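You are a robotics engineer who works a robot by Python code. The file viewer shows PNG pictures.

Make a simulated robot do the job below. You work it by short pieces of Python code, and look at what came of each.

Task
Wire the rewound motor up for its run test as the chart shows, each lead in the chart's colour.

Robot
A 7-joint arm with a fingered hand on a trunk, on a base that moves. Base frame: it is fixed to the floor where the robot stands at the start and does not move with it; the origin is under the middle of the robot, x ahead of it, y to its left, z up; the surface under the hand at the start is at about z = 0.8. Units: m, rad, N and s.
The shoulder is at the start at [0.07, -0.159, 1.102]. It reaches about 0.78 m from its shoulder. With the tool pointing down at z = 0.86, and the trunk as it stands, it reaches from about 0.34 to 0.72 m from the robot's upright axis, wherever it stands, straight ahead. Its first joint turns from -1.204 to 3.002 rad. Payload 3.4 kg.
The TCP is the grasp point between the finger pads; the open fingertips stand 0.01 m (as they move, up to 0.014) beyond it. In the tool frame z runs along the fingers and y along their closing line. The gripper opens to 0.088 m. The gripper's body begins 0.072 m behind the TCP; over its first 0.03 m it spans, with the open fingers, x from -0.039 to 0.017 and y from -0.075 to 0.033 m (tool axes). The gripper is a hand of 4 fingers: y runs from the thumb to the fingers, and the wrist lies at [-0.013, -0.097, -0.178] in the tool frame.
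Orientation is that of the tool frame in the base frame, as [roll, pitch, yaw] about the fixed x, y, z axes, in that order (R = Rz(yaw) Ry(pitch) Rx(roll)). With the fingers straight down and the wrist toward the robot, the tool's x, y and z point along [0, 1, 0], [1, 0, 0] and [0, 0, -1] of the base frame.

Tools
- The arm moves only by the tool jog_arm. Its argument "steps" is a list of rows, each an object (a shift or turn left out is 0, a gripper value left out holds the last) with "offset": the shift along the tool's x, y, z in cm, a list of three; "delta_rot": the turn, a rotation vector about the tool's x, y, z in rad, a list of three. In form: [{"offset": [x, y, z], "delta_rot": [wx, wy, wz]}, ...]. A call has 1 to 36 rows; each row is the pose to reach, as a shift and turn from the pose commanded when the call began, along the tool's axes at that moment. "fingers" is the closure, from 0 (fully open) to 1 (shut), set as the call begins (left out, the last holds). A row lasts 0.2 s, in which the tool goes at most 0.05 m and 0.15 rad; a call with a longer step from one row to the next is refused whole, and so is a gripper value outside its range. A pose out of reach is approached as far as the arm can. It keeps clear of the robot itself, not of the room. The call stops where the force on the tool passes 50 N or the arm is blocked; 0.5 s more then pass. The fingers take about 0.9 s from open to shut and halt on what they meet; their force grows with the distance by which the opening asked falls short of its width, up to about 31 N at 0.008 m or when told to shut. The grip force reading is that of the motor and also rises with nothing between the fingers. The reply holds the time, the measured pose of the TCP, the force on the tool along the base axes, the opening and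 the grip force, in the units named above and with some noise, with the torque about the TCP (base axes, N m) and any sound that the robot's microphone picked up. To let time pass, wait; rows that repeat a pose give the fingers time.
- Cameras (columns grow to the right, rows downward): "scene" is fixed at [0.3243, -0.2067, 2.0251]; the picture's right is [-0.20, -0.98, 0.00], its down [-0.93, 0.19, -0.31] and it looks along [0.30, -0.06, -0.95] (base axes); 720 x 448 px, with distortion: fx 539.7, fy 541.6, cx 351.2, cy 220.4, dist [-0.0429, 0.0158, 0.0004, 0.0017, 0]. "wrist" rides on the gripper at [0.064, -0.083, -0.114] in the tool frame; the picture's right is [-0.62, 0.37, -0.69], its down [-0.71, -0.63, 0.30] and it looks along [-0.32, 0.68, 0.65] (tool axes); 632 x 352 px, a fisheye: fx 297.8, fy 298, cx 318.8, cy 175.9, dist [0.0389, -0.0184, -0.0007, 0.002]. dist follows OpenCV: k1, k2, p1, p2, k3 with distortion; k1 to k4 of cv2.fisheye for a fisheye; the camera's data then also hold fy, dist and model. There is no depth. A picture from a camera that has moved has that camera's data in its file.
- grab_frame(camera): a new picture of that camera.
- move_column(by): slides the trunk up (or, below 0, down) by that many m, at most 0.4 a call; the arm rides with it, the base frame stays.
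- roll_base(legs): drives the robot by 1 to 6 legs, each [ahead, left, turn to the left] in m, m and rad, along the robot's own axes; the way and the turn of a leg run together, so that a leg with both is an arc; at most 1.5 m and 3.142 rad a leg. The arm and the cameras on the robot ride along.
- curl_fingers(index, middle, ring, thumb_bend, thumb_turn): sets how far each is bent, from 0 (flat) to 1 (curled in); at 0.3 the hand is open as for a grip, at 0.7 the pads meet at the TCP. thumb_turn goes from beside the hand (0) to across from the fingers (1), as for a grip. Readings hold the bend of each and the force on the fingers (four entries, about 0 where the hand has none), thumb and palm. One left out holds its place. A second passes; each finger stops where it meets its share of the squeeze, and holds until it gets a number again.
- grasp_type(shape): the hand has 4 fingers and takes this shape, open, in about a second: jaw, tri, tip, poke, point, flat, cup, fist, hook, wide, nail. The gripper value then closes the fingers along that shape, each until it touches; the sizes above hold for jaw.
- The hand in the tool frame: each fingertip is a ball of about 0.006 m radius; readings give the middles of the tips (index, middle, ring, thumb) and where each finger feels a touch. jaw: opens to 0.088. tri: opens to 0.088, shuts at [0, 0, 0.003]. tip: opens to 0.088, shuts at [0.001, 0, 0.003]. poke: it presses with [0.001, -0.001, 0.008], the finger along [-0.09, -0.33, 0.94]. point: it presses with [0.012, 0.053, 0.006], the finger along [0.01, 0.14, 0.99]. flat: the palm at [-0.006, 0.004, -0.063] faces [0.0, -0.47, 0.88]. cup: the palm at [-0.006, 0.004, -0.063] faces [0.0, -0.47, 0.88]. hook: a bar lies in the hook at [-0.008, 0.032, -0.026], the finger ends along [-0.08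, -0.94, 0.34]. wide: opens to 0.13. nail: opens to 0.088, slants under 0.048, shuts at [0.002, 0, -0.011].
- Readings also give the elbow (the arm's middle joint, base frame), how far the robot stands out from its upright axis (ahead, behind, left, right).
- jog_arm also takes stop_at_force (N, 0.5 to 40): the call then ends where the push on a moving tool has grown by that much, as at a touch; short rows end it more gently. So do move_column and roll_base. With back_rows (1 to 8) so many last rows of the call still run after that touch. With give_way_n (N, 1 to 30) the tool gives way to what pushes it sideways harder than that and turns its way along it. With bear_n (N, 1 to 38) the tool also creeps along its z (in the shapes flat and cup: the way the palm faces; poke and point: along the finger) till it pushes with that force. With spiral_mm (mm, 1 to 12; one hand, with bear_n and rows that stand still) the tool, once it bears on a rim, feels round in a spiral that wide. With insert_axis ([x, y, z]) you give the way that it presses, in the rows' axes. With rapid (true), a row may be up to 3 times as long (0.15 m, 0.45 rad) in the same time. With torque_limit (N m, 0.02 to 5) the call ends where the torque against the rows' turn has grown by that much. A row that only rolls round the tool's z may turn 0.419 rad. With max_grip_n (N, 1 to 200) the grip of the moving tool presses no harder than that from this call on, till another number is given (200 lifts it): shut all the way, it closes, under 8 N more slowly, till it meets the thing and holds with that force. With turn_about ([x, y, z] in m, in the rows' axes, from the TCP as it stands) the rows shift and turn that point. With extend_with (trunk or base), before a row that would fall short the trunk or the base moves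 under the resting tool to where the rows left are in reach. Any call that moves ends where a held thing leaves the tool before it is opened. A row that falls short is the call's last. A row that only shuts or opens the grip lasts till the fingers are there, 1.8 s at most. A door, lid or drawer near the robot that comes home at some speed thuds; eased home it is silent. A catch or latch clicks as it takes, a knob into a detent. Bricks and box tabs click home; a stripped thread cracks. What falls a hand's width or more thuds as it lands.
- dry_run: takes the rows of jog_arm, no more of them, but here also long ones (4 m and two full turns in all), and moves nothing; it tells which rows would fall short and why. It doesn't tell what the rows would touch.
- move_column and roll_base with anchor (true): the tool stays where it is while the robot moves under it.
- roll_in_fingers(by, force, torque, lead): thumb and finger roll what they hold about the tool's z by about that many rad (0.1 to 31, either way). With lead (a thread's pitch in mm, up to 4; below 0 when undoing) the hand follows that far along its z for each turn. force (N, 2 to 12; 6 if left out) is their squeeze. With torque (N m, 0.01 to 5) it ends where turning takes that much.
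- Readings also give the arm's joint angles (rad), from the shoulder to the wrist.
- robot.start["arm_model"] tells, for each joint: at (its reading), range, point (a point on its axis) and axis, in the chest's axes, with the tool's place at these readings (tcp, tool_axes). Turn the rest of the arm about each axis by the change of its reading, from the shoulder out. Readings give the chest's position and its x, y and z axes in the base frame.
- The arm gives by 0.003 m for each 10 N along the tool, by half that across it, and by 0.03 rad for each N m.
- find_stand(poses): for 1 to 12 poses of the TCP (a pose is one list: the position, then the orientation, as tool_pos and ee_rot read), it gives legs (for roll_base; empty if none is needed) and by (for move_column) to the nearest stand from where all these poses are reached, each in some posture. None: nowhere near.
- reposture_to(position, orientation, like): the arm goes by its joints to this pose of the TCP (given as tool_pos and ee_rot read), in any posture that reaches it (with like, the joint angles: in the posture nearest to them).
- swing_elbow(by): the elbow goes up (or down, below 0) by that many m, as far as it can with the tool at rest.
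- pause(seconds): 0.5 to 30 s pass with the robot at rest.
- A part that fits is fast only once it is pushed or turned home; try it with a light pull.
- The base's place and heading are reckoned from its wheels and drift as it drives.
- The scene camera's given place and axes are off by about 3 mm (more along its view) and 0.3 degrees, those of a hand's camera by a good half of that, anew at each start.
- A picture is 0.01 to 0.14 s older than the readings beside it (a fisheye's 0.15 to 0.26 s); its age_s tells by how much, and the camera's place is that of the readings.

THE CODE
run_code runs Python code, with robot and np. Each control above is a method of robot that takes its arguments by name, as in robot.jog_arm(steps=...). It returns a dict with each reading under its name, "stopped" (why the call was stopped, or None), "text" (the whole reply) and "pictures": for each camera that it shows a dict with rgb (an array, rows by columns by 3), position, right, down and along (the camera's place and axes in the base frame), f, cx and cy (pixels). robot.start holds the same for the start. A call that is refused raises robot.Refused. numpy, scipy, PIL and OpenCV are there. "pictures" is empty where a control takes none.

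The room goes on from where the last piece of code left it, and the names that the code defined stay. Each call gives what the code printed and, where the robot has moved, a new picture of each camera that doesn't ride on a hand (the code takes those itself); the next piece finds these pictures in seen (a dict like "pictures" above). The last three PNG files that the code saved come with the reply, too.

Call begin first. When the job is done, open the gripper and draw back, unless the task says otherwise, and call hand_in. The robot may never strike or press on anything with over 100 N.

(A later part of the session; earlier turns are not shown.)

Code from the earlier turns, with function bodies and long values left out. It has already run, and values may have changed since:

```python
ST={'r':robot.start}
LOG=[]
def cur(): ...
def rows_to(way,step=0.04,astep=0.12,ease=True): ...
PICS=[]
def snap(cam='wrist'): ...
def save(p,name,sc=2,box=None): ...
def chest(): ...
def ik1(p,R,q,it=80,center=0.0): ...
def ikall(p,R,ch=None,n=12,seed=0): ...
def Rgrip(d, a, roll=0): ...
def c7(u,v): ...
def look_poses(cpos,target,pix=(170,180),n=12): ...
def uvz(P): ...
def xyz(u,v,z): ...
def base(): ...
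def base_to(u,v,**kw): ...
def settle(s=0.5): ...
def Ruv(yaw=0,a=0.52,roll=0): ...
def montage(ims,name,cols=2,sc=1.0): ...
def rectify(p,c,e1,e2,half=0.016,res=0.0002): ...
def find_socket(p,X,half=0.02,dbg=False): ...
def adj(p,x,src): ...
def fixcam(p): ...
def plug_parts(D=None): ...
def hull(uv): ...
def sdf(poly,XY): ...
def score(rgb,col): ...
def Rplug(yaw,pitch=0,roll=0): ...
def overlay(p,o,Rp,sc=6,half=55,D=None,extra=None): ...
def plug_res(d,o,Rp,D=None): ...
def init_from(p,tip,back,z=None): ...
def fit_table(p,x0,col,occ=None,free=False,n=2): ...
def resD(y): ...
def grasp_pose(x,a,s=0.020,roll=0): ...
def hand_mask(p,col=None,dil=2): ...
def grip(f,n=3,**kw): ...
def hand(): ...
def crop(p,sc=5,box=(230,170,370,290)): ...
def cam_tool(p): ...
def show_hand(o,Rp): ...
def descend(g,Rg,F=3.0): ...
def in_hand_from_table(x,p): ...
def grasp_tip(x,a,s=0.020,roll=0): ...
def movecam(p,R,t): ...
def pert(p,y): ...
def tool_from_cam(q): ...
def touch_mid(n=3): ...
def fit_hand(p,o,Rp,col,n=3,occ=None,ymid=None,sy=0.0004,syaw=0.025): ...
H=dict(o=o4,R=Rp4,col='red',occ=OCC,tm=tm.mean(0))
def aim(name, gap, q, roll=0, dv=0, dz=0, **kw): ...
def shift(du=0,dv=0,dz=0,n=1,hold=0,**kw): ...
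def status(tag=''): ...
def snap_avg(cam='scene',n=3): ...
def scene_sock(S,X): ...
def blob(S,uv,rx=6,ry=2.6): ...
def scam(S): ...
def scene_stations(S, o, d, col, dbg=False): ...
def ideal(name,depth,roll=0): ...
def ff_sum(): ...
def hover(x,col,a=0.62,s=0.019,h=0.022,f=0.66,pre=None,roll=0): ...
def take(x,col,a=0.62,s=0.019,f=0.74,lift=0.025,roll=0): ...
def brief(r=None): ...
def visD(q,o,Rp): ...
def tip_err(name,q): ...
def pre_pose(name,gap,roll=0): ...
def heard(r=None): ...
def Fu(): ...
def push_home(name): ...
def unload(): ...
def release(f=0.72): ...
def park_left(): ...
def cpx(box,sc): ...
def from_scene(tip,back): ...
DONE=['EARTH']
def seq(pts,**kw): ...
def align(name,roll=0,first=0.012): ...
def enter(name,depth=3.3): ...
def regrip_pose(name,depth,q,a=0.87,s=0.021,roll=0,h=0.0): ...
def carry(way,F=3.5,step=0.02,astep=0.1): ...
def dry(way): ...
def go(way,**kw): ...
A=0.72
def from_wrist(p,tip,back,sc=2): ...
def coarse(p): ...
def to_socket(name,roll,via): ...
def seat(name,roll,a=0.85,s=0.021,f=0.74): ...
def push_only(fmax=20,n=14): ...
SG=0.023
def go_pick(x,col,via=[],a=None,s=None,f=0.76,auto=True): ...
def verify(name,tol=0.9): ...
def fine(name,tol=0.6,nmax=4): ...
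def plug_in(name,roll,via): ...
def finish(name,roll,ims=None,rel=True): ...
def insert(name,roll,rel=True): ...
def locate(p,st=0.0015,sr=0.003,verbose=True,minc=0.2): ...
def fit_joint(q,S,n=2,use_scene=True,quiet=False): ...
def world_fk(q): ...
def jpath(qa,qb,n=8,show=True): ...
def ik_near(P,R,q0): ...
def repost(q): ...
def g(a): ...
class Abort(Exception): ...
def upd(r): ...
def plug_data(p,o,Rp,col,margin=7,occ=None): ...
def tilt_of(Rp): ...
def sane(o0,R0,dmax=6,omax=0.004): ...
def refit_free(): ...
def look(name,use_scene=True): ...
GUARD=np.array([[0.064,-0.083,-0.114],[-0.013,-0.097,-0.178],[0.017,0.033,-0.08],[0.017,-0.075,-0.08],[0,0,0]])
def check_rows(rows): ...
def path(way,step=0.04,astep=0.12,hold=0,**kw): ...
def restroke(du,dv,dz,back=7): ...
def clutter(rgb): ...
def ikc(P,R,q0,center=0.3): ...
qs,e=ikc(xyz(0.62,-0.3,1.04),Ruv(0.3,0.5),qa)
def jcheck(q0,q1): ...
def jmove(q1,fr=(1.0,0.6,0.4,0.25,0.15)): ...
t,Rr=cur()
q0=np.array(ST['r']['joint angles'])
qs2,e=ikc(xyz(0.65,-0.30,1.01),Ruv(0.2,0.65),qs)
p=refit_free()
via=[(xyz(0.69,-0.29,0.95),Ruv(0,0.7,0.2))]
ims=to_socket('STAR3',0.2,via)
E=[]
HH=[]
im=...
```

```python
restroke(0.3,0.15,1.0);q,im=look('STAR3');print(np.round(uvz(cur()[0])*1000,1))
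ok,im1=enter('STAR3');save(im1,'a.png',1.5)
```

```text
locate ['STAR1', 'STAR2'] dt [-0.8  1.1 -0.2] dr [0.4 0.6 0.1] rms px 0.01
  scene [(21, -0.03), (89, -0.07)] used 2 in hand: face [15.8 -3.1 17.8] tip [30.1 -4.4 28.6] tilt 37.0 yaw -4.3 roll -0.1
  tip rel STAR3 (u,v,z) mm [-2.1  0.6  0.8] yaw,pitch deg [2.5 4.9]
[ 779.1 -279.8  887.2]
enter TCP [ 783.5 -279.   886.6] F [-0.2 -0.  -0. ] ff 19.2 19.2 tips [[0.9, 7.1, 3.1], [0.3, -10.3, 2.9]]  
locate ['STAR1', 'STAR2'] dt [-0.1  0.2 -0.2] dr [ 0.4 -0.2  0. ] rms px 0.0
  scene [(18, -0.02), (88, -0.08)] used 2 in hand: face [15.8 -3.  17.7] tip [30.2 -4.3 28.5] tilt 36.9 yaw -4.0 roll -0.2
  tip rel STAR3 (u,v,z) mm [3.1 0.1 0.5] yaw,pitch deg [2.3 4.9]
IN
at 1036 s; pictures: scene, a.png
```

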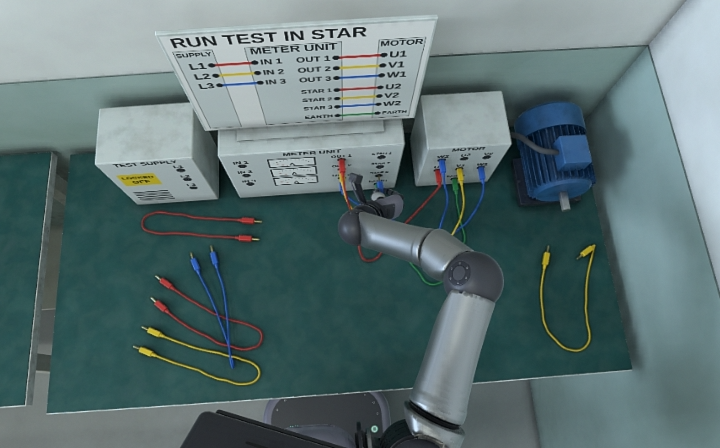

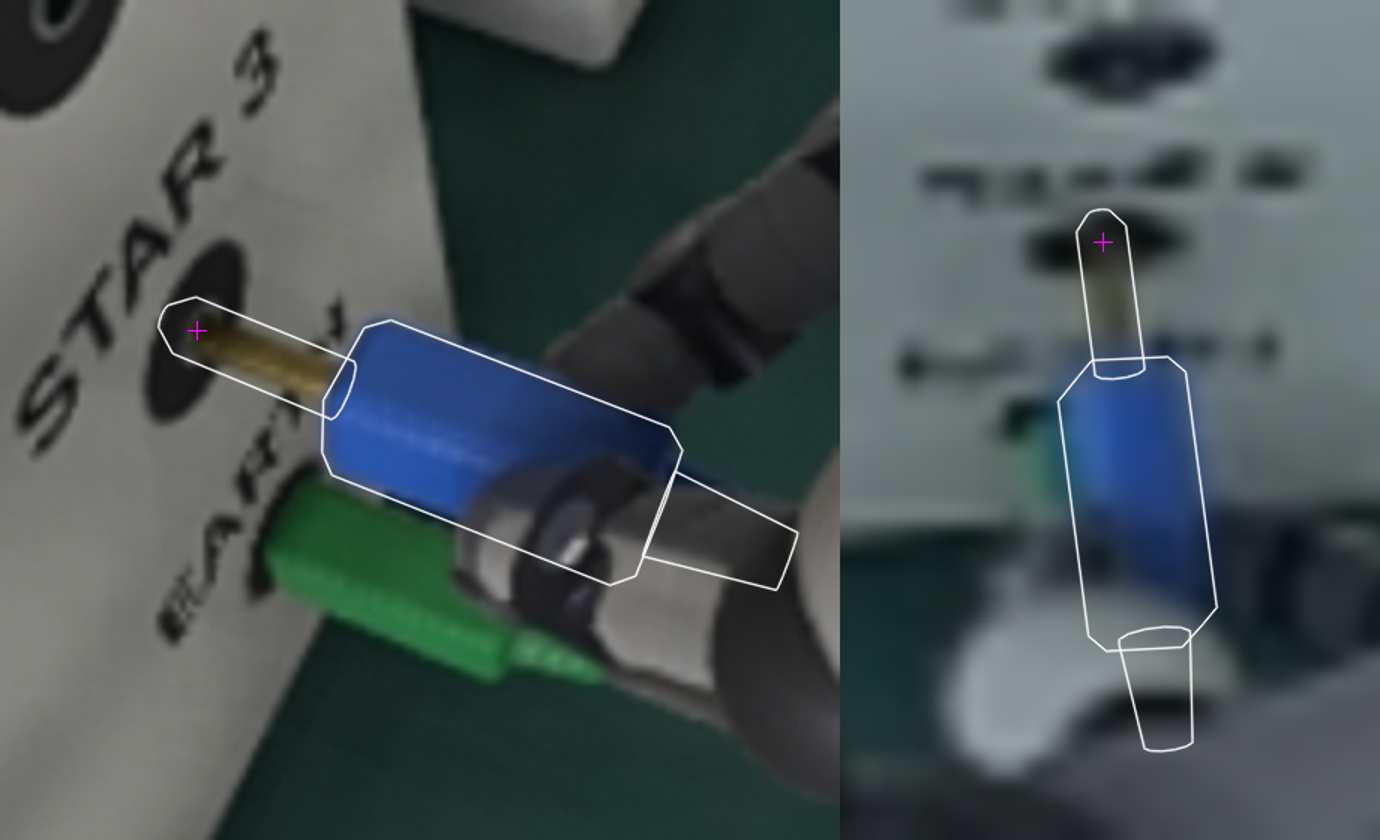

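```python
H['ang']=np.radians([2.2,3.3])
print(finish('STAR3',0.2,[im1]),DONE);brief()
```

```text
mid TCP [ 790.8 -279.9  887.2] F [-2.5 -0.9 -0.2] ff 19.9 18.8 tips [[0.9, 7.1, 3.1], [0.3, -10.3, 2.9]]  
at catch TCP [ 793.3 -277.8  888.5] F [-6.2 -1.5 -0.2] ff 20.3 19.1 tips [[0.9, 7.1, 3.1], [0.3, -10.3, 2.9]]  
unloaded TCP [ 790.9 -278.8  889.1] F [ 1.  -0.6 -0.6] ff 19.2 18.6 tips [[0.9, 7.1, 3.1], [0.9, -10.8, 1.8]]  
locate ['STAR1', 'STAR2', 'STAR3'] dt [ 0.6  0.4 -0.5] dr [ 0.9 -0.1  0.2] rms px 0.06
locate ['STAR1', 'STAR2', 'STAR3'] dt [0.4 0.3 0.2] dr [-0.7  0.1  0.2] rms px 0.02
regrip off [0.5 0.3 1. ]
open 0.0045 gf 21.7 ff [20.9, 0.0, 0.1, 0.0, 20.0, 0.1] tips [[0.8, 6.7, 4.5], [-6.4, -1.7, -49.5], [0.9, -11.9, 1.2]] touch [[0.0016, 0.0055, 0.0039], None, None, [0.0, -0.0068, 0.0019]] F [-0.23, -0.41, -0.05]
  push 0 [-2.8 -0.4 -0.2] 790.6  [ 0.02  0.01 -0.03] [0.8, -1.0]
  push 1 [-4.8 -1.1  0. ] 791.0  [ 0.01  0.03 -0.04] [0.8, -1.0]
  push 2 [-6.9 -1.5  0.5] 792.6  [ 0.02  0.04 -0.02] [0.8, -1.0]
  push 3 [-9.1 -0.7  0.2] 793.0  [ 0.01  0.05 -0.04] [0.8, -0.4]
  push 4 [-8.8 -0.9  0.2] 797.5 heard: snap [ 0.01 -0.01 -0.03] [0.8, -0.1]
  push 5 [-9.  -0.7 -0.1] 797.6  [ 0.02  0.05 -0.01] [0.8, -1.1]
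  push 6 [-12.3   0.4  -0.2] 797.9  [-0.01  0.03  0.  ] [0.8, 0.4]
unloaded TCP [ 794.8 -276.7  886.8] F [1.3 0.5 0.1] ff 19.9 20.5 tips [[0.8, 6.7, 4.5], [1.8, -10.7, 1.9]]  
True ['EARTH', 'MEARTH', 'W1', 'OUT3', 'OUT2', 'V1', 'U1', 'OUT1', 'W2', 'STAR3']
t 1062.1  uvz [ 0.7439 -0.2782  0.9471] F [0.7, 0.8, 0.5] open 0.0273 gf 0.0 q [2.01 0.6  0.7  1.94 0.85 1.3  0.36] elbow [ 0.48 -0.4   1.25]
at 1062 s; pictures: scene, m.png
```

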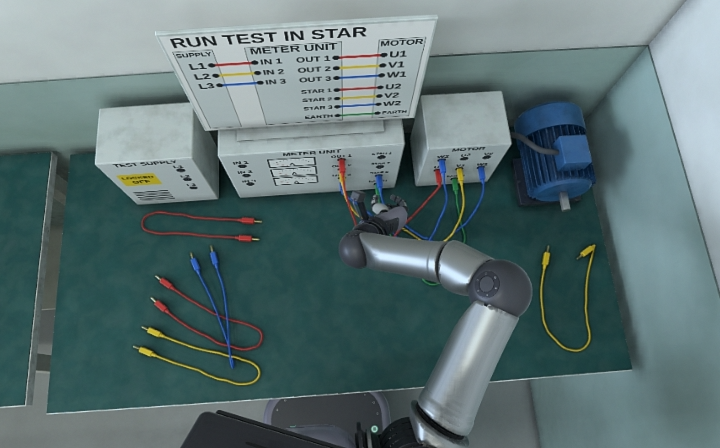

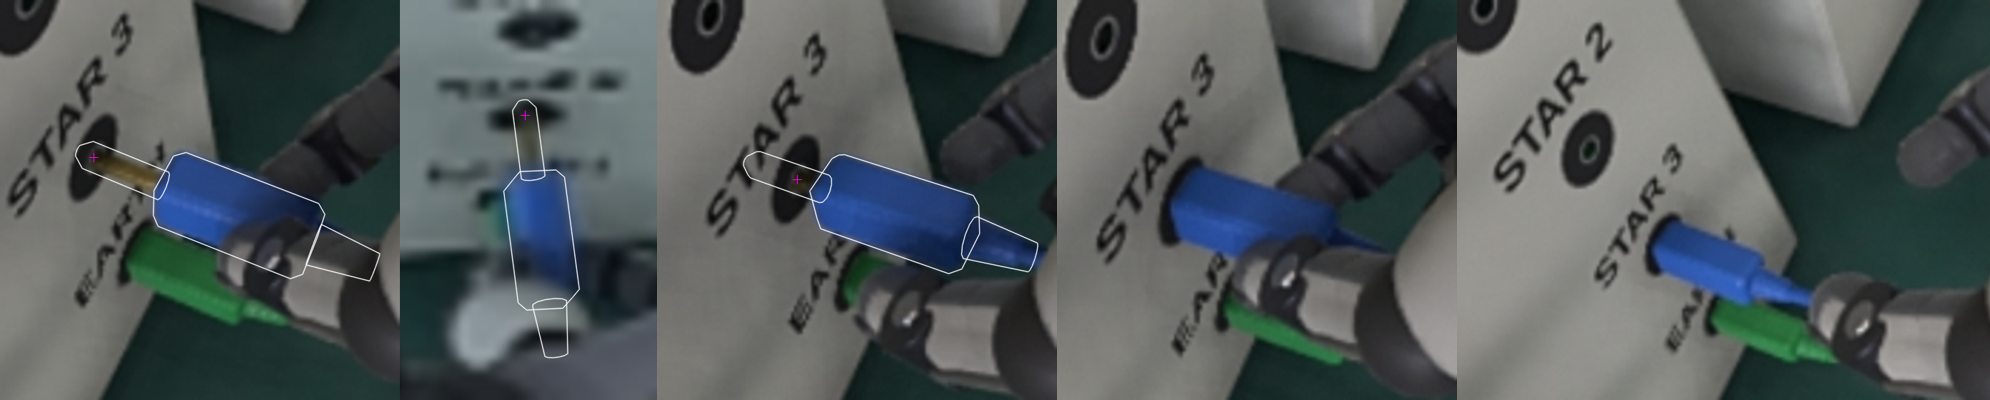

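```python
x=from_scene((548,245),(544,266))
via=[(xyz(0.68,-0.30,1.02),Ruv(0,0.65)),(xyz(0.64,-0.5,1.0),Ruv(0,A))]
x,ims0=go_pick(x,'yellow',via=via,f=0.76,auto=True);brief()
if ims0: montage(ims0,'m.png')
```

```text
plug face uvz [ 0.632 -0.662  0.806] yaw rel -21
hover fit shift mm [-2.1  0.6] deg 0.2 rms 0.166 pose err [-1.7  0.1  0.4]
t 1067.2  uvz [ 0.6065 -0.6528  0.8318] F [-0.9, -0.2, 0.9] open 0.0318 gf 0.0 q [ 2.89  1.98 -0.08  1.63  0.15  1.18 -0.51] elbow [ 0.25 -0.51  1.06]
down 0 TCP-g [2.5 0.4 1.5] ff [0.0, 0.0, 0.1, 0.0, 0.6, 0.0]
in hand: face [16.   0.1 20.6] tip [29.5  0.2 32.4] tilt 41.2 yaw 0.4 roll 0.0
open 0.0074 gf 9.0 ff [8.6, 0.0, 0.1, 0.0, 8.5, 0.0] tips [[1.3, 9.3, 3.1], [-7.1, -1.8, -49.2], [1.0, -10.0, 2.4]] touch [[0.0006, 0.0061, 0.0029], None, None, [0.0009, -0.0056, 0.002]] F [-0.07, -0.05, 0.51]
open 0.0073 gf 9.4 ff [8.6, 0.0, 0.0, 0.1, 8.6, 0.0] tips [[1.3, 9.3, 3.1], [-7.1, -1.8, -49.2], [1.0, -10.0, 2.4]] touch [[0.0013, 0.0062, 0.003], None, None, [0.0015, -0.0062, 0.0024]] F [-0.28, -0.04, -0.14]
in hand: face [15.9  0.3 20.1] tip [29.2  0.5 32.3] tilt 42.6 yaw 0.7 roll 0.6
t 1075.9  uvz [ 0.6082 -0.6525  0.8332] F [-0.1, 0.0, -0.3] open 0.0073 gf 9.4 q [ 2.88  1.96 -0.08  1.63  0.17  1.18 -0.51] elbow [ 0.25 -0.51  1.06]
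at 1076 s; pictures: scene, m.png
```

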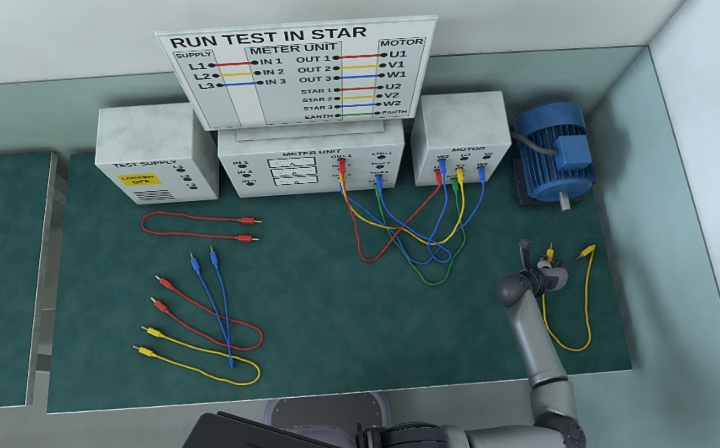

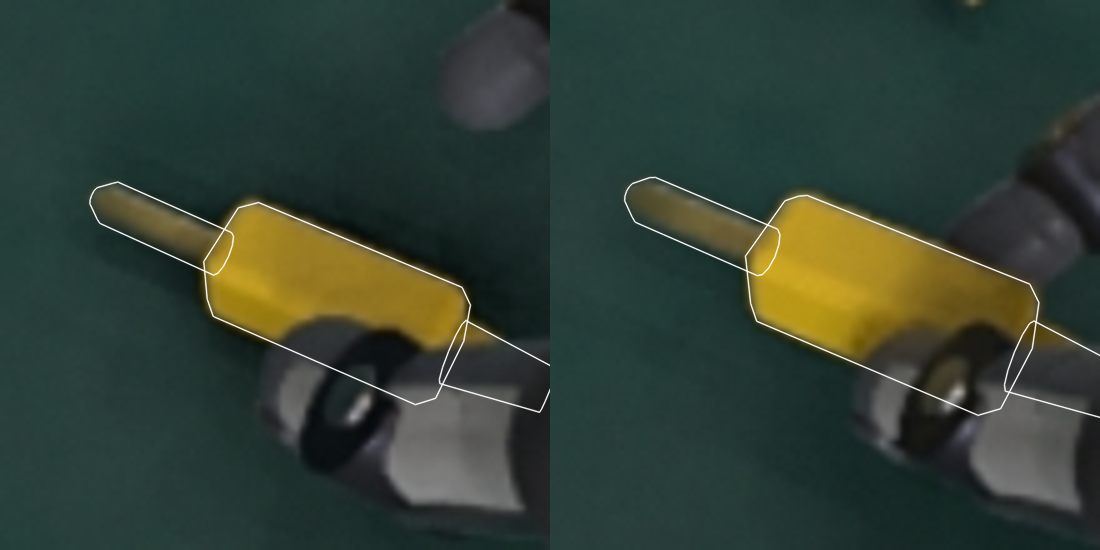

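```python
way=[(xyz(0.59,-0.62,0.88),Ruv(-0.2,0.6)),(xyz(0.52,-0.45,0.88),Ruv(0.2,0.35)),(xyz(0.50,-0.25,0.88),Ruv(0.5,0.3))]
t=dry(way);print(t)
if t.startswith('every'): path(way,step=0.02,astep=0.06,hold=1);brief();hand()
```

```text
would fall short: row 3 (row 3: joint 4 at its end (1 is at the shoulder); short by 0.167 m and 0.262 rad; the last pose is in reach with the trunk moved by -0.3 m; with extend_with the robot looks for a place from which the rows are in reach)
at 1076 s; pictures: scene
```

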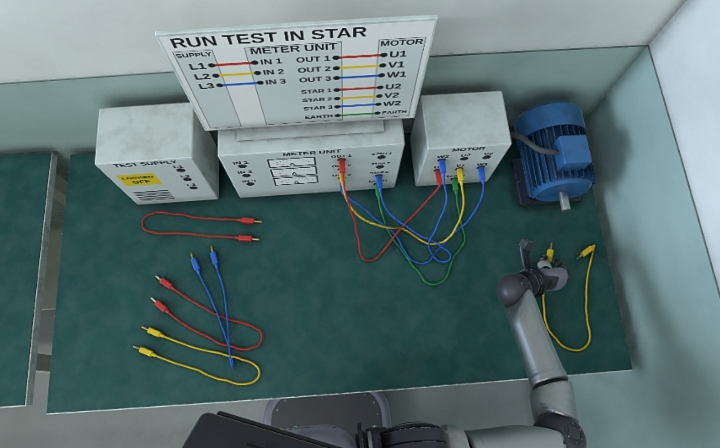

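```python
def jtrace(way,q=None):
    q=np.array(ST['r']['joint angles']) if q is None else q
    for P_,R_ in rows_to(way,0.03,0.1):
        q,e=ik_near(P_,R_,q)
    return np.round(q,2),round(e,4)
for way in ([(xyz(0.59,-0.62,0.88),Ruv(-0.2,0.6)),(xyz(0.55,-0.45,0.87),Ruv(0.3,0.3)),(xyz(0.54,-0.22,0.86),Ruv(0.5,0.15))],
            [(xyz(0.59,-0.62,0.88),Ruv(-0.2,0.6)),(xyz(0.58,-0.45,0.89),Ruv(0.3,0.4)),(xyz(0.58,-0.22,0.89),Ruv(0.5,0.35))],
            [(xyz(0.59,-0.62,0.88),Ruv(-0.2,0.6)),(xyz(0.56,-0.45,0.88),Ruv(0.0,0.2)),(xyz(0.54,-0.22,0.88),Ruv(0.0,0.0))]):
    print(dry(way)[:150],jtrace(way))
```

```text
every row is in reach (array([ 1.77,  0.57,  0.81,  2.34,  0.93,  1.61, -0.13]), np.float64(0.0))
every row is in reach (array([ 1.86,  0.64,  0.79,  2.37,  0.8 ,  1.55, -0.08]), np.float64(0.0))
every row is in reach (array([1.83, 0.47, 0.9 , 2.11, 1.5 , 1.63, 0.01]), np.float64(0.0))
at 1076 s; pictures: scene
```

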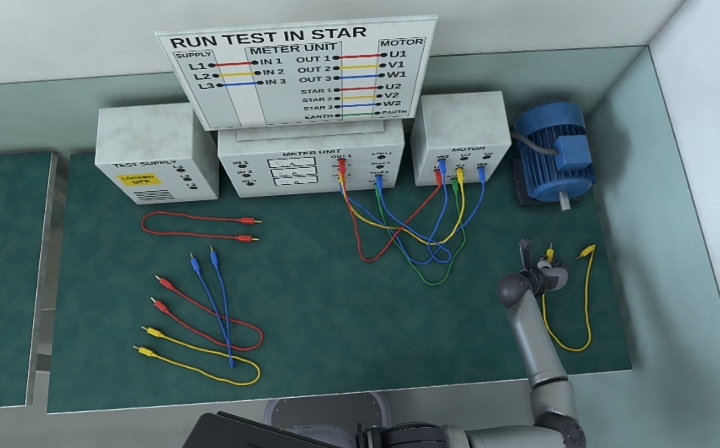

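```python
way=[(xyz(0.59,-0.62,0.88),Ruv(-0.2,0.6)),(xyz(0.55,-0.45,0.89),Ruv(0.2,0.25)),(xyz(0.54,-0.22,0.89),Ruv(0.3,0.1))]
go(way,step=0.02,astep=0.06);brief();hand()
S=snap('scene');save(S,'s.png',4,(320,150,680,400))
```

```text
t 1081.3  uvz [ 0.5405 -0.2192  0.8952] F [0.1, -0.5, -0.1] open 0.0073 gf 8.8 q [ 1.89  0.53  0.87  2.31  1.25  1.63 -0.06] elbow [ 0.49 -0.38  1.23]
open 0.0073 gf 8.8 ff [8.7, 0.0, 0.0, 0.0, 8.3, 0.0] tips [[1.3, 9.3, 3.1], [-7.1, -1.8, -49.2], [1.0, -10.0, 2.4]] touch [[0.0014, 0.0062, 0.0026], None, None, [0.001, -0.0061, 0.003]] F [0.1, -0.5, -0.1]
at 1082 s; pictures: scene, s.png
```

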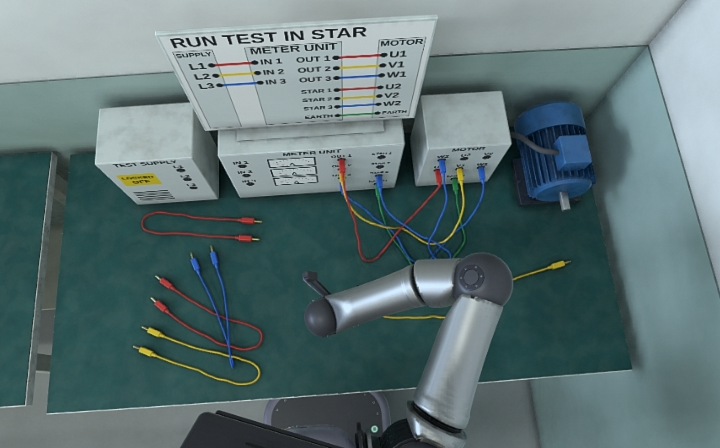

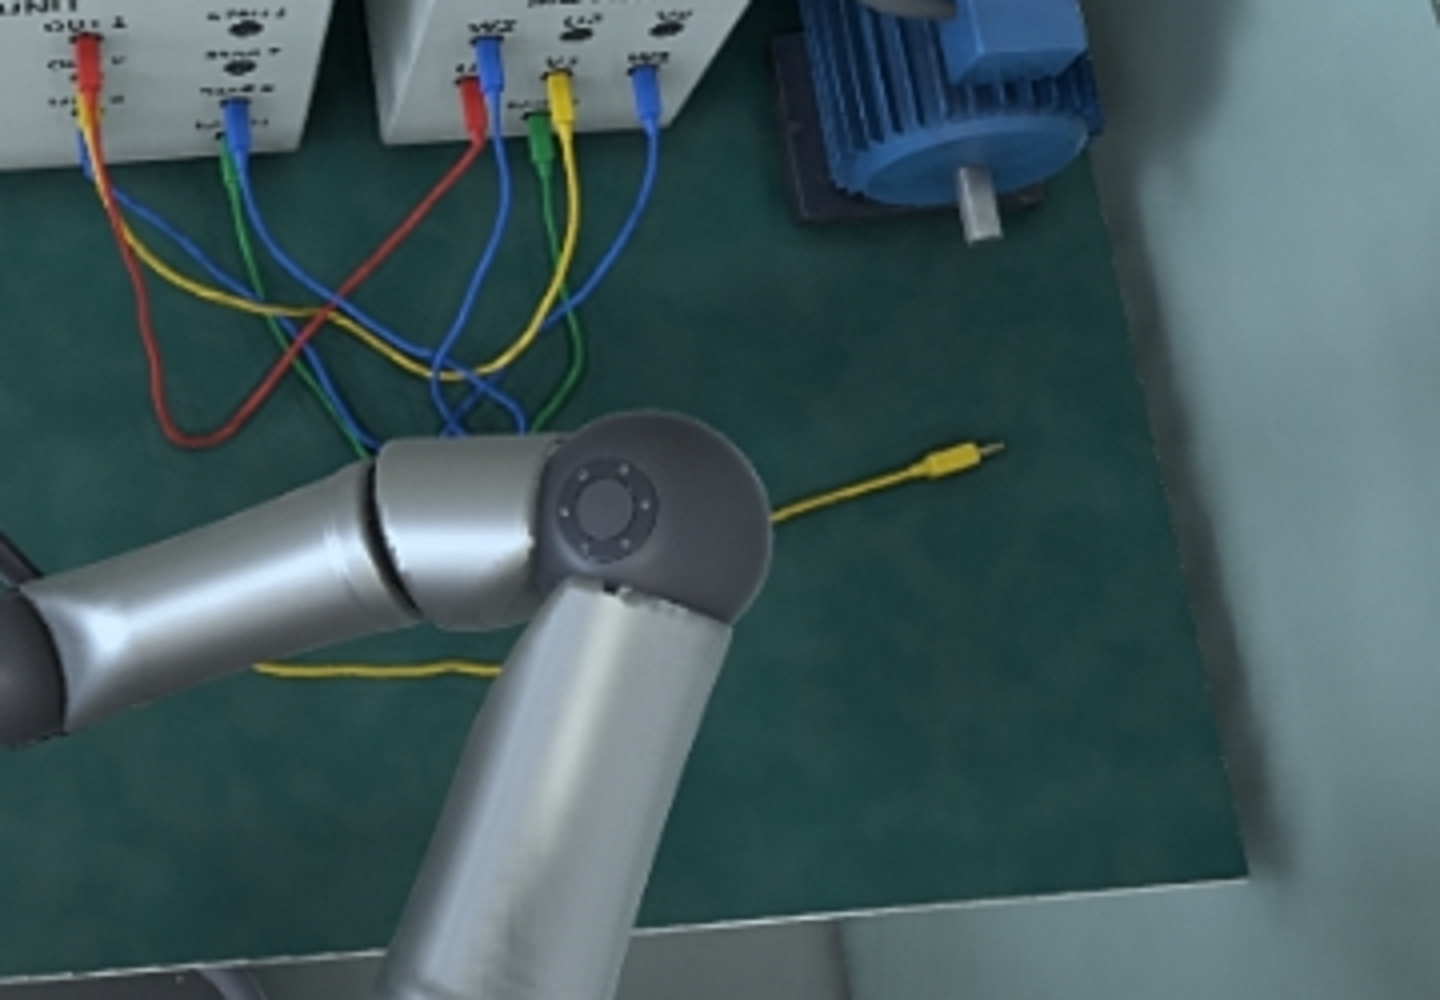

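```python
via=[(xyz(0.62,-0.27,0.96),Ruv(0.1,0.4)),(xyz(0.69,-0.28,0.97),Ruv(0,0.7,0.0))]
ims=to_socket('STAR2',0.0,via);montage(ims,'a.png');brief()
```

```text
TCP [ 729.2 -275.7  946.8] F [-0.5 -0.3 -0.9] ff 8.6 8.5 tips [[1.3, 9.3, 3.1], [1.0, -10.0, 2.4]]  
in hand: face [18.7  0.1 18.1] tip [33.7  0.2 28. ] tilt 33.4 yaw 0.2 roll 0.3
Traceback (most recent call last):
  File "code130", line 3, in <module>
    ims=to_socket('STAR2',0.0,via);montage(ims,'a.png');brief()
  File "code71", line 19, in to_socket
    refit_free()
    ~~~~~~~~~~^^
  File "code109", line 42, in refit_free
    save(overlay(cam_tool(p),H['o'],H['R'],sc=5),'f.png',1); sane(o0,R0,9,0.005); return p
                                                             ~~~~^^^^^^^^^^^^^^^
  File "code109", line 38, in sane
    raise Abort('fit jumped: %.1f deg, %.1f mm'%(da,do*1000))
Abort: fit jumped: 9.2 deg, 3.4 mm
at 1087 s; pictures: scene, f.png
```

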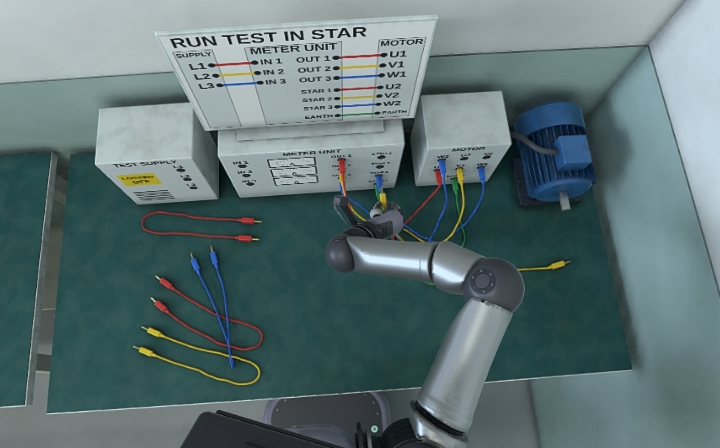

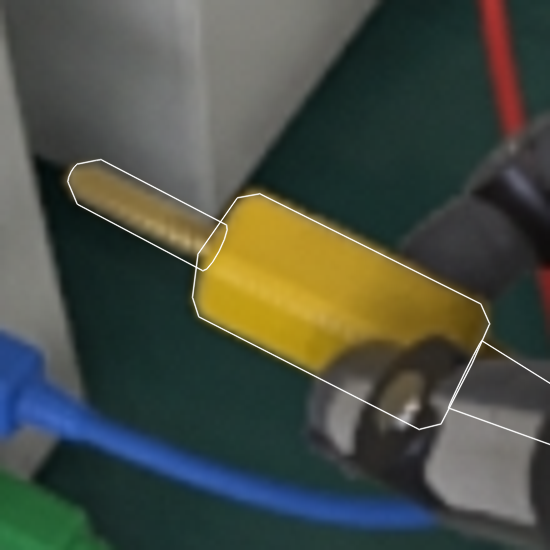

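```python
H['o'],H['R']=H['bad']
ims=to_socket('STAR2',0.0,[]);montage(ims,'a.png');brief()
```

```text
TCP [ 727.7 -275.   951.4] F [-0.4 -0.8 -0.7] ff 8.6 8.5 tips [[1.3, 9.3, 3.1], [1.0, -10.0, 2.4]]  
in hand: face [18.9 -0.  17.7] tip [34.1 -0.  27.4] tilt 32.4 yaw -0.0 roll 0.4
t 1089.4  uvz [ 0.7481 -0.2758  0.9394] F [0.3, 0.0, 0.1] open 0.0072 gf 9.2 q [ 1.89  0.53  0.87  1.74  1.04  1.48 -0.08] elbow [ 0.49 -0.38  1.23]
locate ['STAR1', 'STAR2', 'U2', 'V2'] dt [-0.   1.2 -0.2] dr [0.  1.2 0.6] rms px 0.04
  scene [(25, 1.03), (118, -0.22)] used 1 in hand: face [19.1 -0.4 17.1] tip [34.3 -0.5 26.8] tilt 32.5 yaw -0.1 roll 0.3
  tip rel STAR2 (u,v,z) mm [-30.4   1.8  -0.4] yaw,pitch deg [ 0.3 -0.2]
locate ['STAR1', 'STAR2', 'U2'] dt [-0.5 -0.1  0. ] dr [-0.4  1.8 -0.4] rms px 0.03
  scene [(36, 0.44), (125, 0.0)] used 1 in hand: face [18.8  0.  17.9] tip [33.6  0.2 28.1] tilt 34.3 yaw 0.5 roll 0.5
  tip rel STAR2 (u,v,z) mm [-12.6  -1.3  -1.9] yaw,pitch deg [-0.8 -2.1]
locate ['STAR1', 'STAR2', 'U2'] dt [ 0.6  0.4 -0.1] dr [0.7 0.7 0.5] rms px 0.02
  scene [(30, -0.57), (125, -0.19)] used 1 in hand: face [18.3 -0.3 18.1] tip [32.9 -0.3 28.7] tilt 35.9 yaw 0.0 roll 0.4
  tip rel STAR2 (u,v,z) mm [-9.9  0.  -0.7] yaw,pitch deg [ 0.5 -1.4]
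locate ['STAR1', 'STAR2'] dt [ 0.5  0.7 -0.1] dr [0.1 0.5 0.3] rms px 0.01
  scene [(25, -0.07), (129, 0.08)] used 2 in hand: face [17.8 -0.8 18.3] tip [32.4 -1.4 28.8] tilt 35.7 yaw -1.8 roll 0.3
  tip rel STAR2 (u,v,z) mm [-3.5  0.4 -1.6] yaw,pitch deg [ 2.4 -1.2]
locate ['STAR1', 'STAR2'] dt [-1.   0.2 -0.4] dr [ 1.1 -0.9 -0.3] rms px 0.03
  scene [(23, -0.06), (134, 0.1)] used 2 in hand: face [19.  -0.1 17.5] tip [34.3 -0.2 27. ] tilt 31.9 yaw -0.3 roll 0.2
  tip rel STAR2 (u,v,z) mm [-2.8 -1.1  2.2] yaw,pitch deg [0.8 2.7]
locate ['STAR1', 'STAR2'] dt [-0.3 -0.5 -0.2] dr [-0.2 -0.2 -0.2] rms px 0.01
  scene [(23, -0.1), (128, 0.1)] used 2 in hand: face [18.9 -0.2 17.3] tip [34.2 -0.4 26.9] tilt 32.1 yaw -0.6 roll 0.2
  tip rel STAR2 (u,v,z) mm [-3.2  0.  -0. ] yaw,pitch deg [1.1 2.5]
t 1099.5  uvz [ 0.7754 -0.2755  0.9383] F [0.3, -1.1, 0.5] open 0.0067 gf 8.9 q [ 1.86  0.5   0.87  1.64  1.02  1.42 -0.1 ] elbow [ 0.5  -0.37  1.23]
at 1099 s; pictures: scene, f.png, a.png
```

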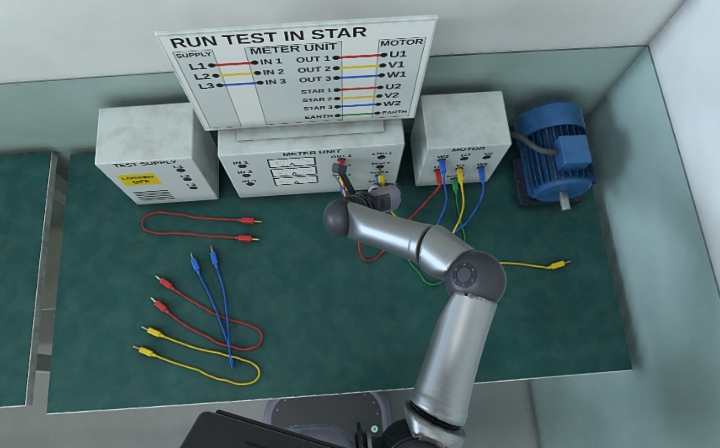

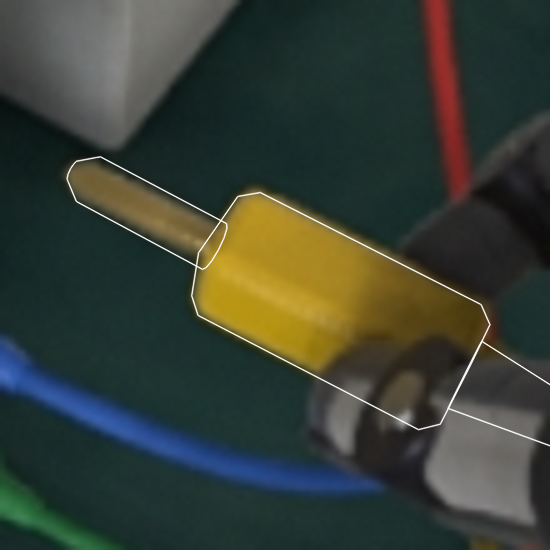

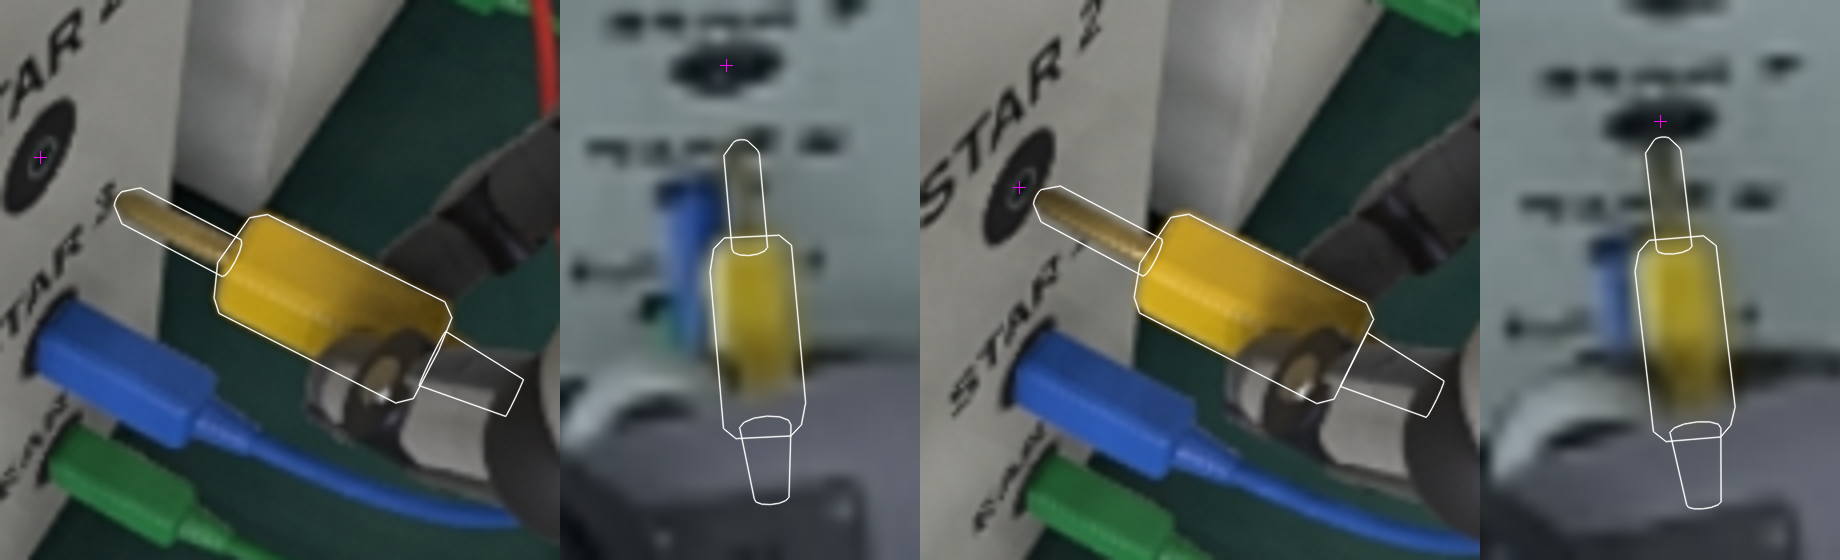

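```python
print(insert('STAR2',0.0),DONE);brief()
```

```text
enter TCP [ 783.7 -276.   937.1] F [-0.3 -0.7 -0.3] ff 9.4 8.7 tips [[1.3, 9.3, 3.1], [0.7, -9.1, 1.9]]  
locate ['STAR1'] dt [-0.5 -0.5  0.3] dr [-0.3  0.1 -0.3] rms px 0.0
  scene [(19, -0.02), (124, 0.04)] used 2 in hand: face [18.1 -0.2 17.3] tip [33.1 -0.3 27.3] tilt 33.7 yaw -0.5 roll 0.3
  tip rel STAR2 (u,v,z) mm [ 3.1 -0.6 -1.1] yaw,pitch deg [1.  0.8]
IN
mid TCP [ 790.9 -276.   939.4] F [-2.8 -0.6 -0. ] ff 19.3 18.9 tips [[1.3, 9.3, 3.1], [-0.2, -7.7, 2.0]]  
at catch TCP [ 790.6 -275.5  940. ] F [-7.2  0.1 -0.8] ff 19.6 19.9 tips [[1.3, 9.3, 3.1], [-0.2, -7.7, 2.0]]  
unloaded TCP [ 790.3 -275.8  939.6] F [ 1.  -0.3 -0.9] ff 10.8 10.9 tips [[1.3, 9.3, 3.1], [0.8, -10.6, 2.7]]  
locate ['STAR1', 'STAR2'] dt [-0.4  0.9  0.2] dr [ 1.1 -0.2 -0. ] rms px 0.02
locate ['STAR1', 'STAR2', 'U2', 'V2'] dt [-1.1 -0.5  0.3] dr [ 1.  -0.  -1.4] rms px 0.01
regrip off [ 0.8 -0.7 -0.5]
open 0.0042 gf 22.2 ff [21.3, 0.0, 0.1, 0.0, 21.6, 0.0] tips [[0.1, 7.8, 4.6], [-6.5, -2.1, -48.8], [0.0, -8.9, 2.0]] touch [[0.0014, 0.0057, 0.0035], None, None, [-0.0004, -0.0059, 0.002]] F [0.65, 0.08, 0.17]
  push 0 [-1.   0.3  0.1] 792.3  [-0.01  0.01 -0.01] [0.1, 0.0]
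  push 1 [-4.1  0.7 -0. ] 791.8  [-0.02  0.   -0.03] [0.1, -1.0]
  push 2 [-6.7  0.7  0.2] 792.2  [ 0.01  0.04 -0.03] [0.1, -1.0]
  push 3 [-9.6  1.9 -0.2] 794.0  [ 0.01 -0.01 -0.01] [0.1, -1.0]
  push 4 [-10.8   1.1  -0.4] 794.8  [ 0.01  0.02 -0.05] [0.1, -1.0]
  push 5 [-11.    0.2   0.3] 799.2 heard: snap [ 0.    0.   -0.04] [0.1, -0.5]
  push 6 [-10.3   0.8  -0.2] 799.7  [-0.02  0.02  0.01] [0.1, -0.5]
  push 7 [-12.5  -0.   -0. ] 800.6  [0.01 0.03 0.  ] [0.1, -0.5]
unloaded TCP [ 797.6 -277.4  936.2] F [-0.4  0.3 -0.1] ff 20.6 20.6 tips [[1.4, 7.3, 3.3], [2.5, -9.5, 2.2]]  
True ['EARTH', 'MEARTH', 'W1', 'OUT3', 'OUT2', 'V1', 'U1', 'OUT1', 'W2', 'STAR3', 'STAR2']
t 1126.1  uvz [ 0.7466 -0.2763  0.9962] F [-0.3, 0.1, 0.3] open 0.0256 gf 0.0 q [2.   0.59 0.84 1.94 0.86 1.56 0.17] elbow [ 0.47 -0.39  1.25]
at 1126 s; pictures: scene, m.png
```

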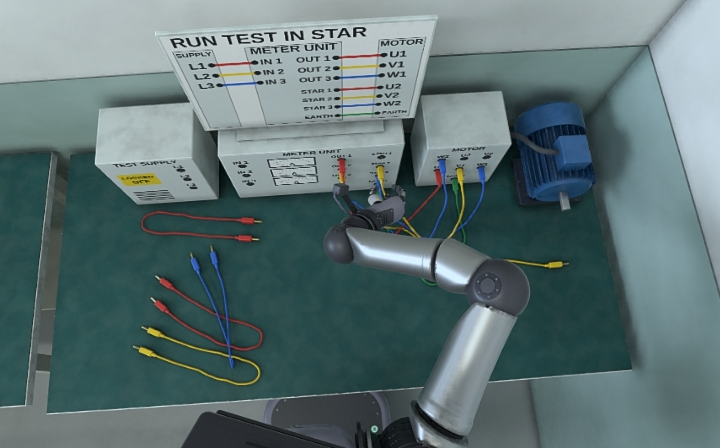

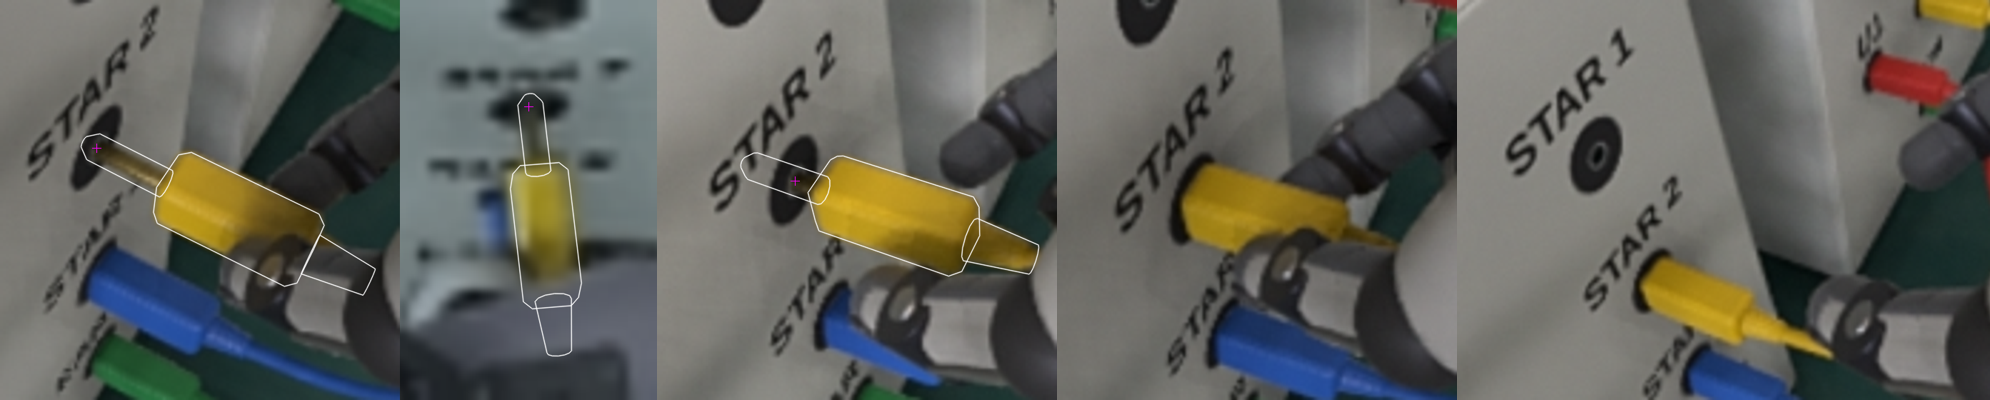

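```python
S=snap_avg('scene',2);box=(520,240,600,290);save(S,'s.png',12,box)
x=from_scene((570,262.5),(548,265.5))
gp,Rg=grasp_tip(x,A,SG);print(np.round(uvz(gp+GUARD@Rg.T),3))
via=[(xyz(0.68,-0.32,1.04),Ruv(0,0.65)),(xyz(0.63,-0.55,1.02),Ruv(-0.9,A))]
print(dry(via+[(gp+[0,0,0.09],Rg),(gp,Rg)]),jtrace(via+[(gp+[0,0,0.09],Rg),(gp,Rg)]))
```

```text
plug face uvz [ 0.602 -0.694  0.806] yaw rel -87
[[ 0.682 -0.637  0.937]
 [ 0.69  -0.536  0.935]
 [ 0.565 -0.631  0.881]
 [ 0.673 -0.625  0.881]
 [ 0.6   -0.669  0.809]]
every row is in reach (array([1.21, 0.62, 0.81, 0.3 , 1.6 , 1.49, 0.01]), np.float64(0.0002))
at 1126 s; pictures: scene, s.png
```

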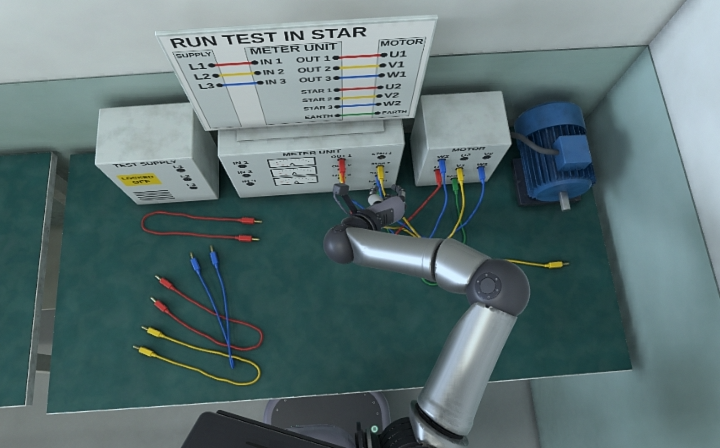

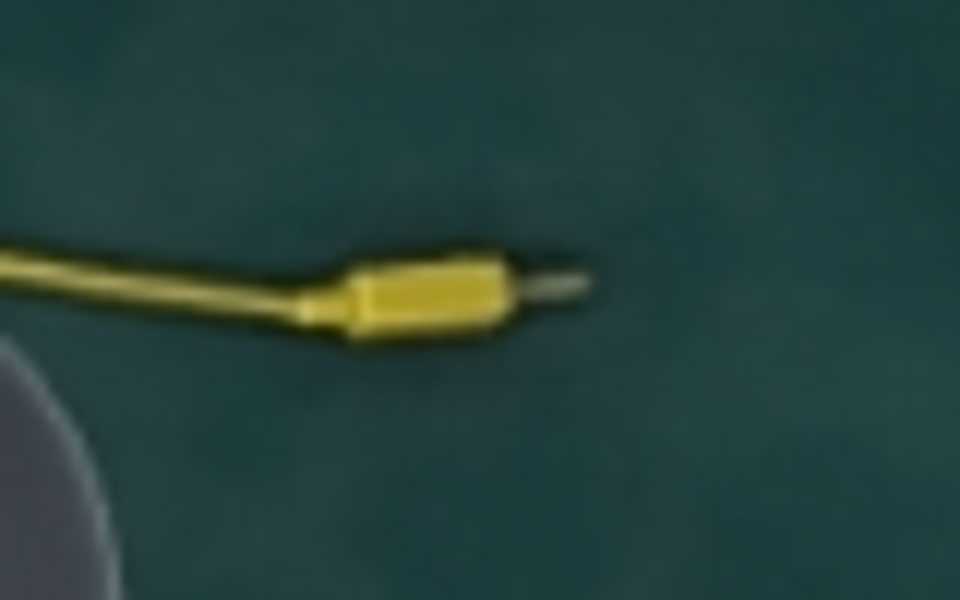

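```python
x=from_scene((569,263),(549,264.7));gp,Rg=grasp_tip(x,A,SG)
go(via+[(gp+[0,0,0.16],Rg)],step=0.03,astep=0.1);brief()
carry([(gp+[0,0,0.05],Rg)],F=5);brief()
x2,im=hover(x,'yellow',a=A,s=SG);brief();save(im,'m.png',1);save(PICS[-1],'w.png',2)
```

```text
plug face uvz [ 0.602 -0.692  0.806] yaw rel -89
t 1130.9  uvz [ 0.6033 -0.6661  0.9688] F [0.2, -0.8, 0.2] open 0.0256 gf 0.1 q [1.84 0.91 0.68 0.93 1.46 1.78 0.14] elbow [ 0.43 -0.47  1.2 ]
 TCP [ 602.1 -665.3  859.6] F [ 0.4 -0.6  0.7] ff 0.0 0.0 tips [[0.6, 17.5, 2.9], [0.6, -18.8, 2.1]]  
t 1135.8  uvz [ 0.6021 -0.6653  0.8596] F [0.3, -0.6, 0.7] open 0.0256 gf 0.0 q [1.46 0.76 0.73 0.65 1.57 1.59 0.15] elbow [ 0.46 -0.44  1.12]
hover fit shift mm [-1.3  1.7] deg 1.2 rms 0.123 pose err [-2.  -1.6 -0.1]
t 1137.3  uvz [ 0.5997 -0.6683  0.8313] F [0.2, -0.1, -0.9] open 0.03 gf 0.0 q [1.32 0.69 0.77 0.46 1.61 1.54 0.09] elbow [ 0.47 -0.42  1.1 ]
at 1137 s; pictures: scene, m.png, w.png
```

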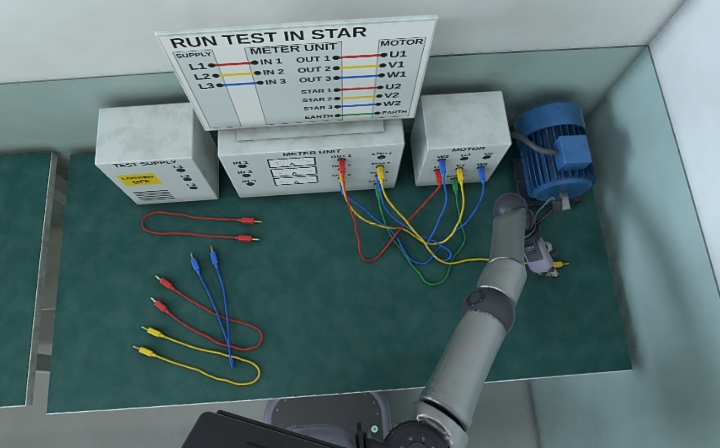

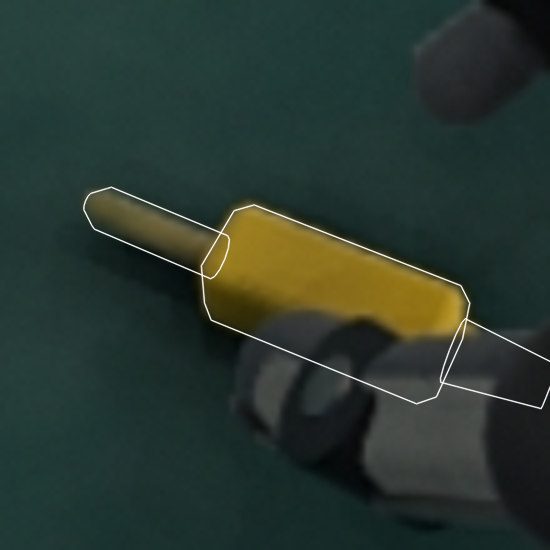

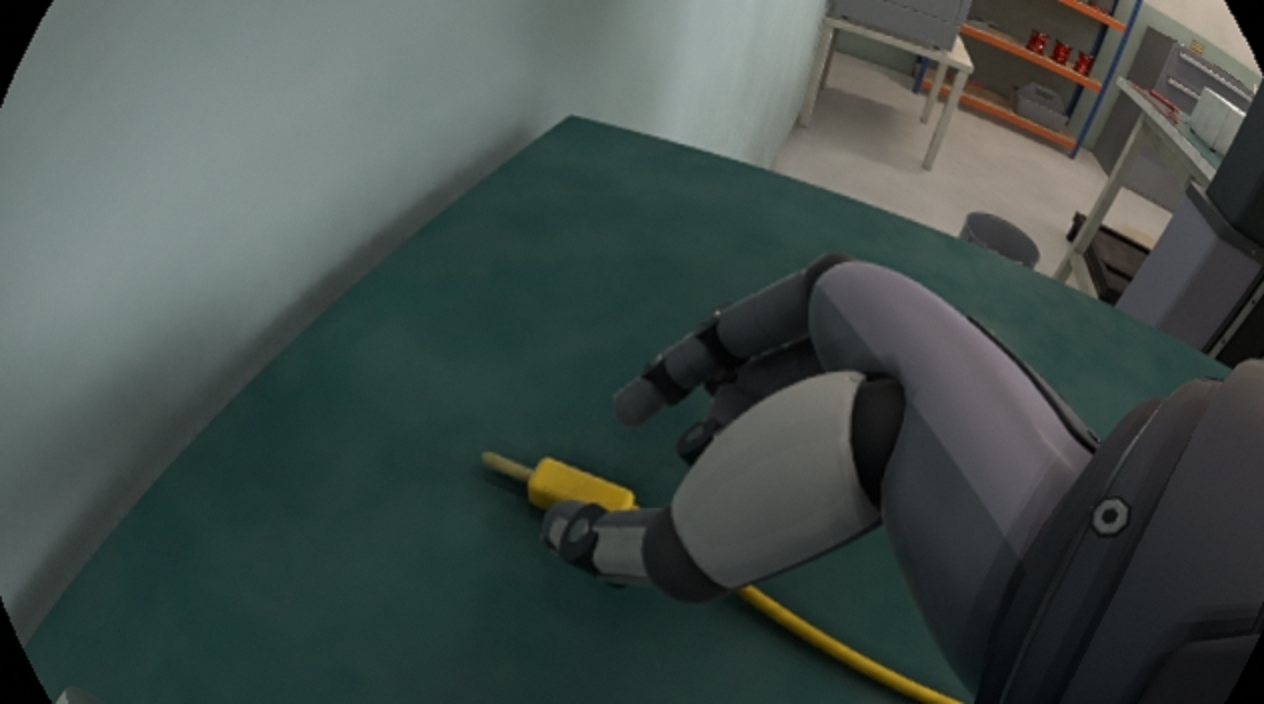

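```python
im0=take(x2,'yellow',a=A,s=SG,f=0.76);brief()
via=[(xyz(0.59,-0.63,0.90),Rg),(xyz(0.61,-0.56,0.96),Ruv(-0.7,A)),(xyz(0.68,-0.52,0.975),Ruv(0,A,-0.15))]
ims=to_socket('V2',-0.15,via);montage(ims,'a.png');brief()
```

```text
t 1139.9  uvz [ 0.6019 -0.6636  0.8173] F [0.6, -0.2, -0.3] open 0.0215 gf 0.0 q [1.18 0.59 0.88 0.22 1.58 1.53 0.  ] elbow [ 0.47 -0.39  1.06]
Traceback (most recent call last):
  File "code135", line 2, in <module>
    im0=take(x2,'yellow',a=A,s=SG,f=0.76);brief()
  File "code39", line 16, in take
    r=goto(t0+(g+[0,0,0.002]-tt),Rg,hold=1)
  File "code3", line 53, in goto
    def goto(p,R=None,**kw): return path([(p,R)],**kw)
                                    ~~~~^^^^^^^^^^^^^^
  File "code109", line 72, in path
    if np.linalg.norm(t-last[0])>0.012 or np.linalg.norm(logR(Rr.T@last[1]))>0.07: brief(); raise Abort('fell short')
                                                                                            ^^^^^^^^^^^^^^^^^^^^^^^^^
Abort: fell short
at 1140 s; pictures: scene
```

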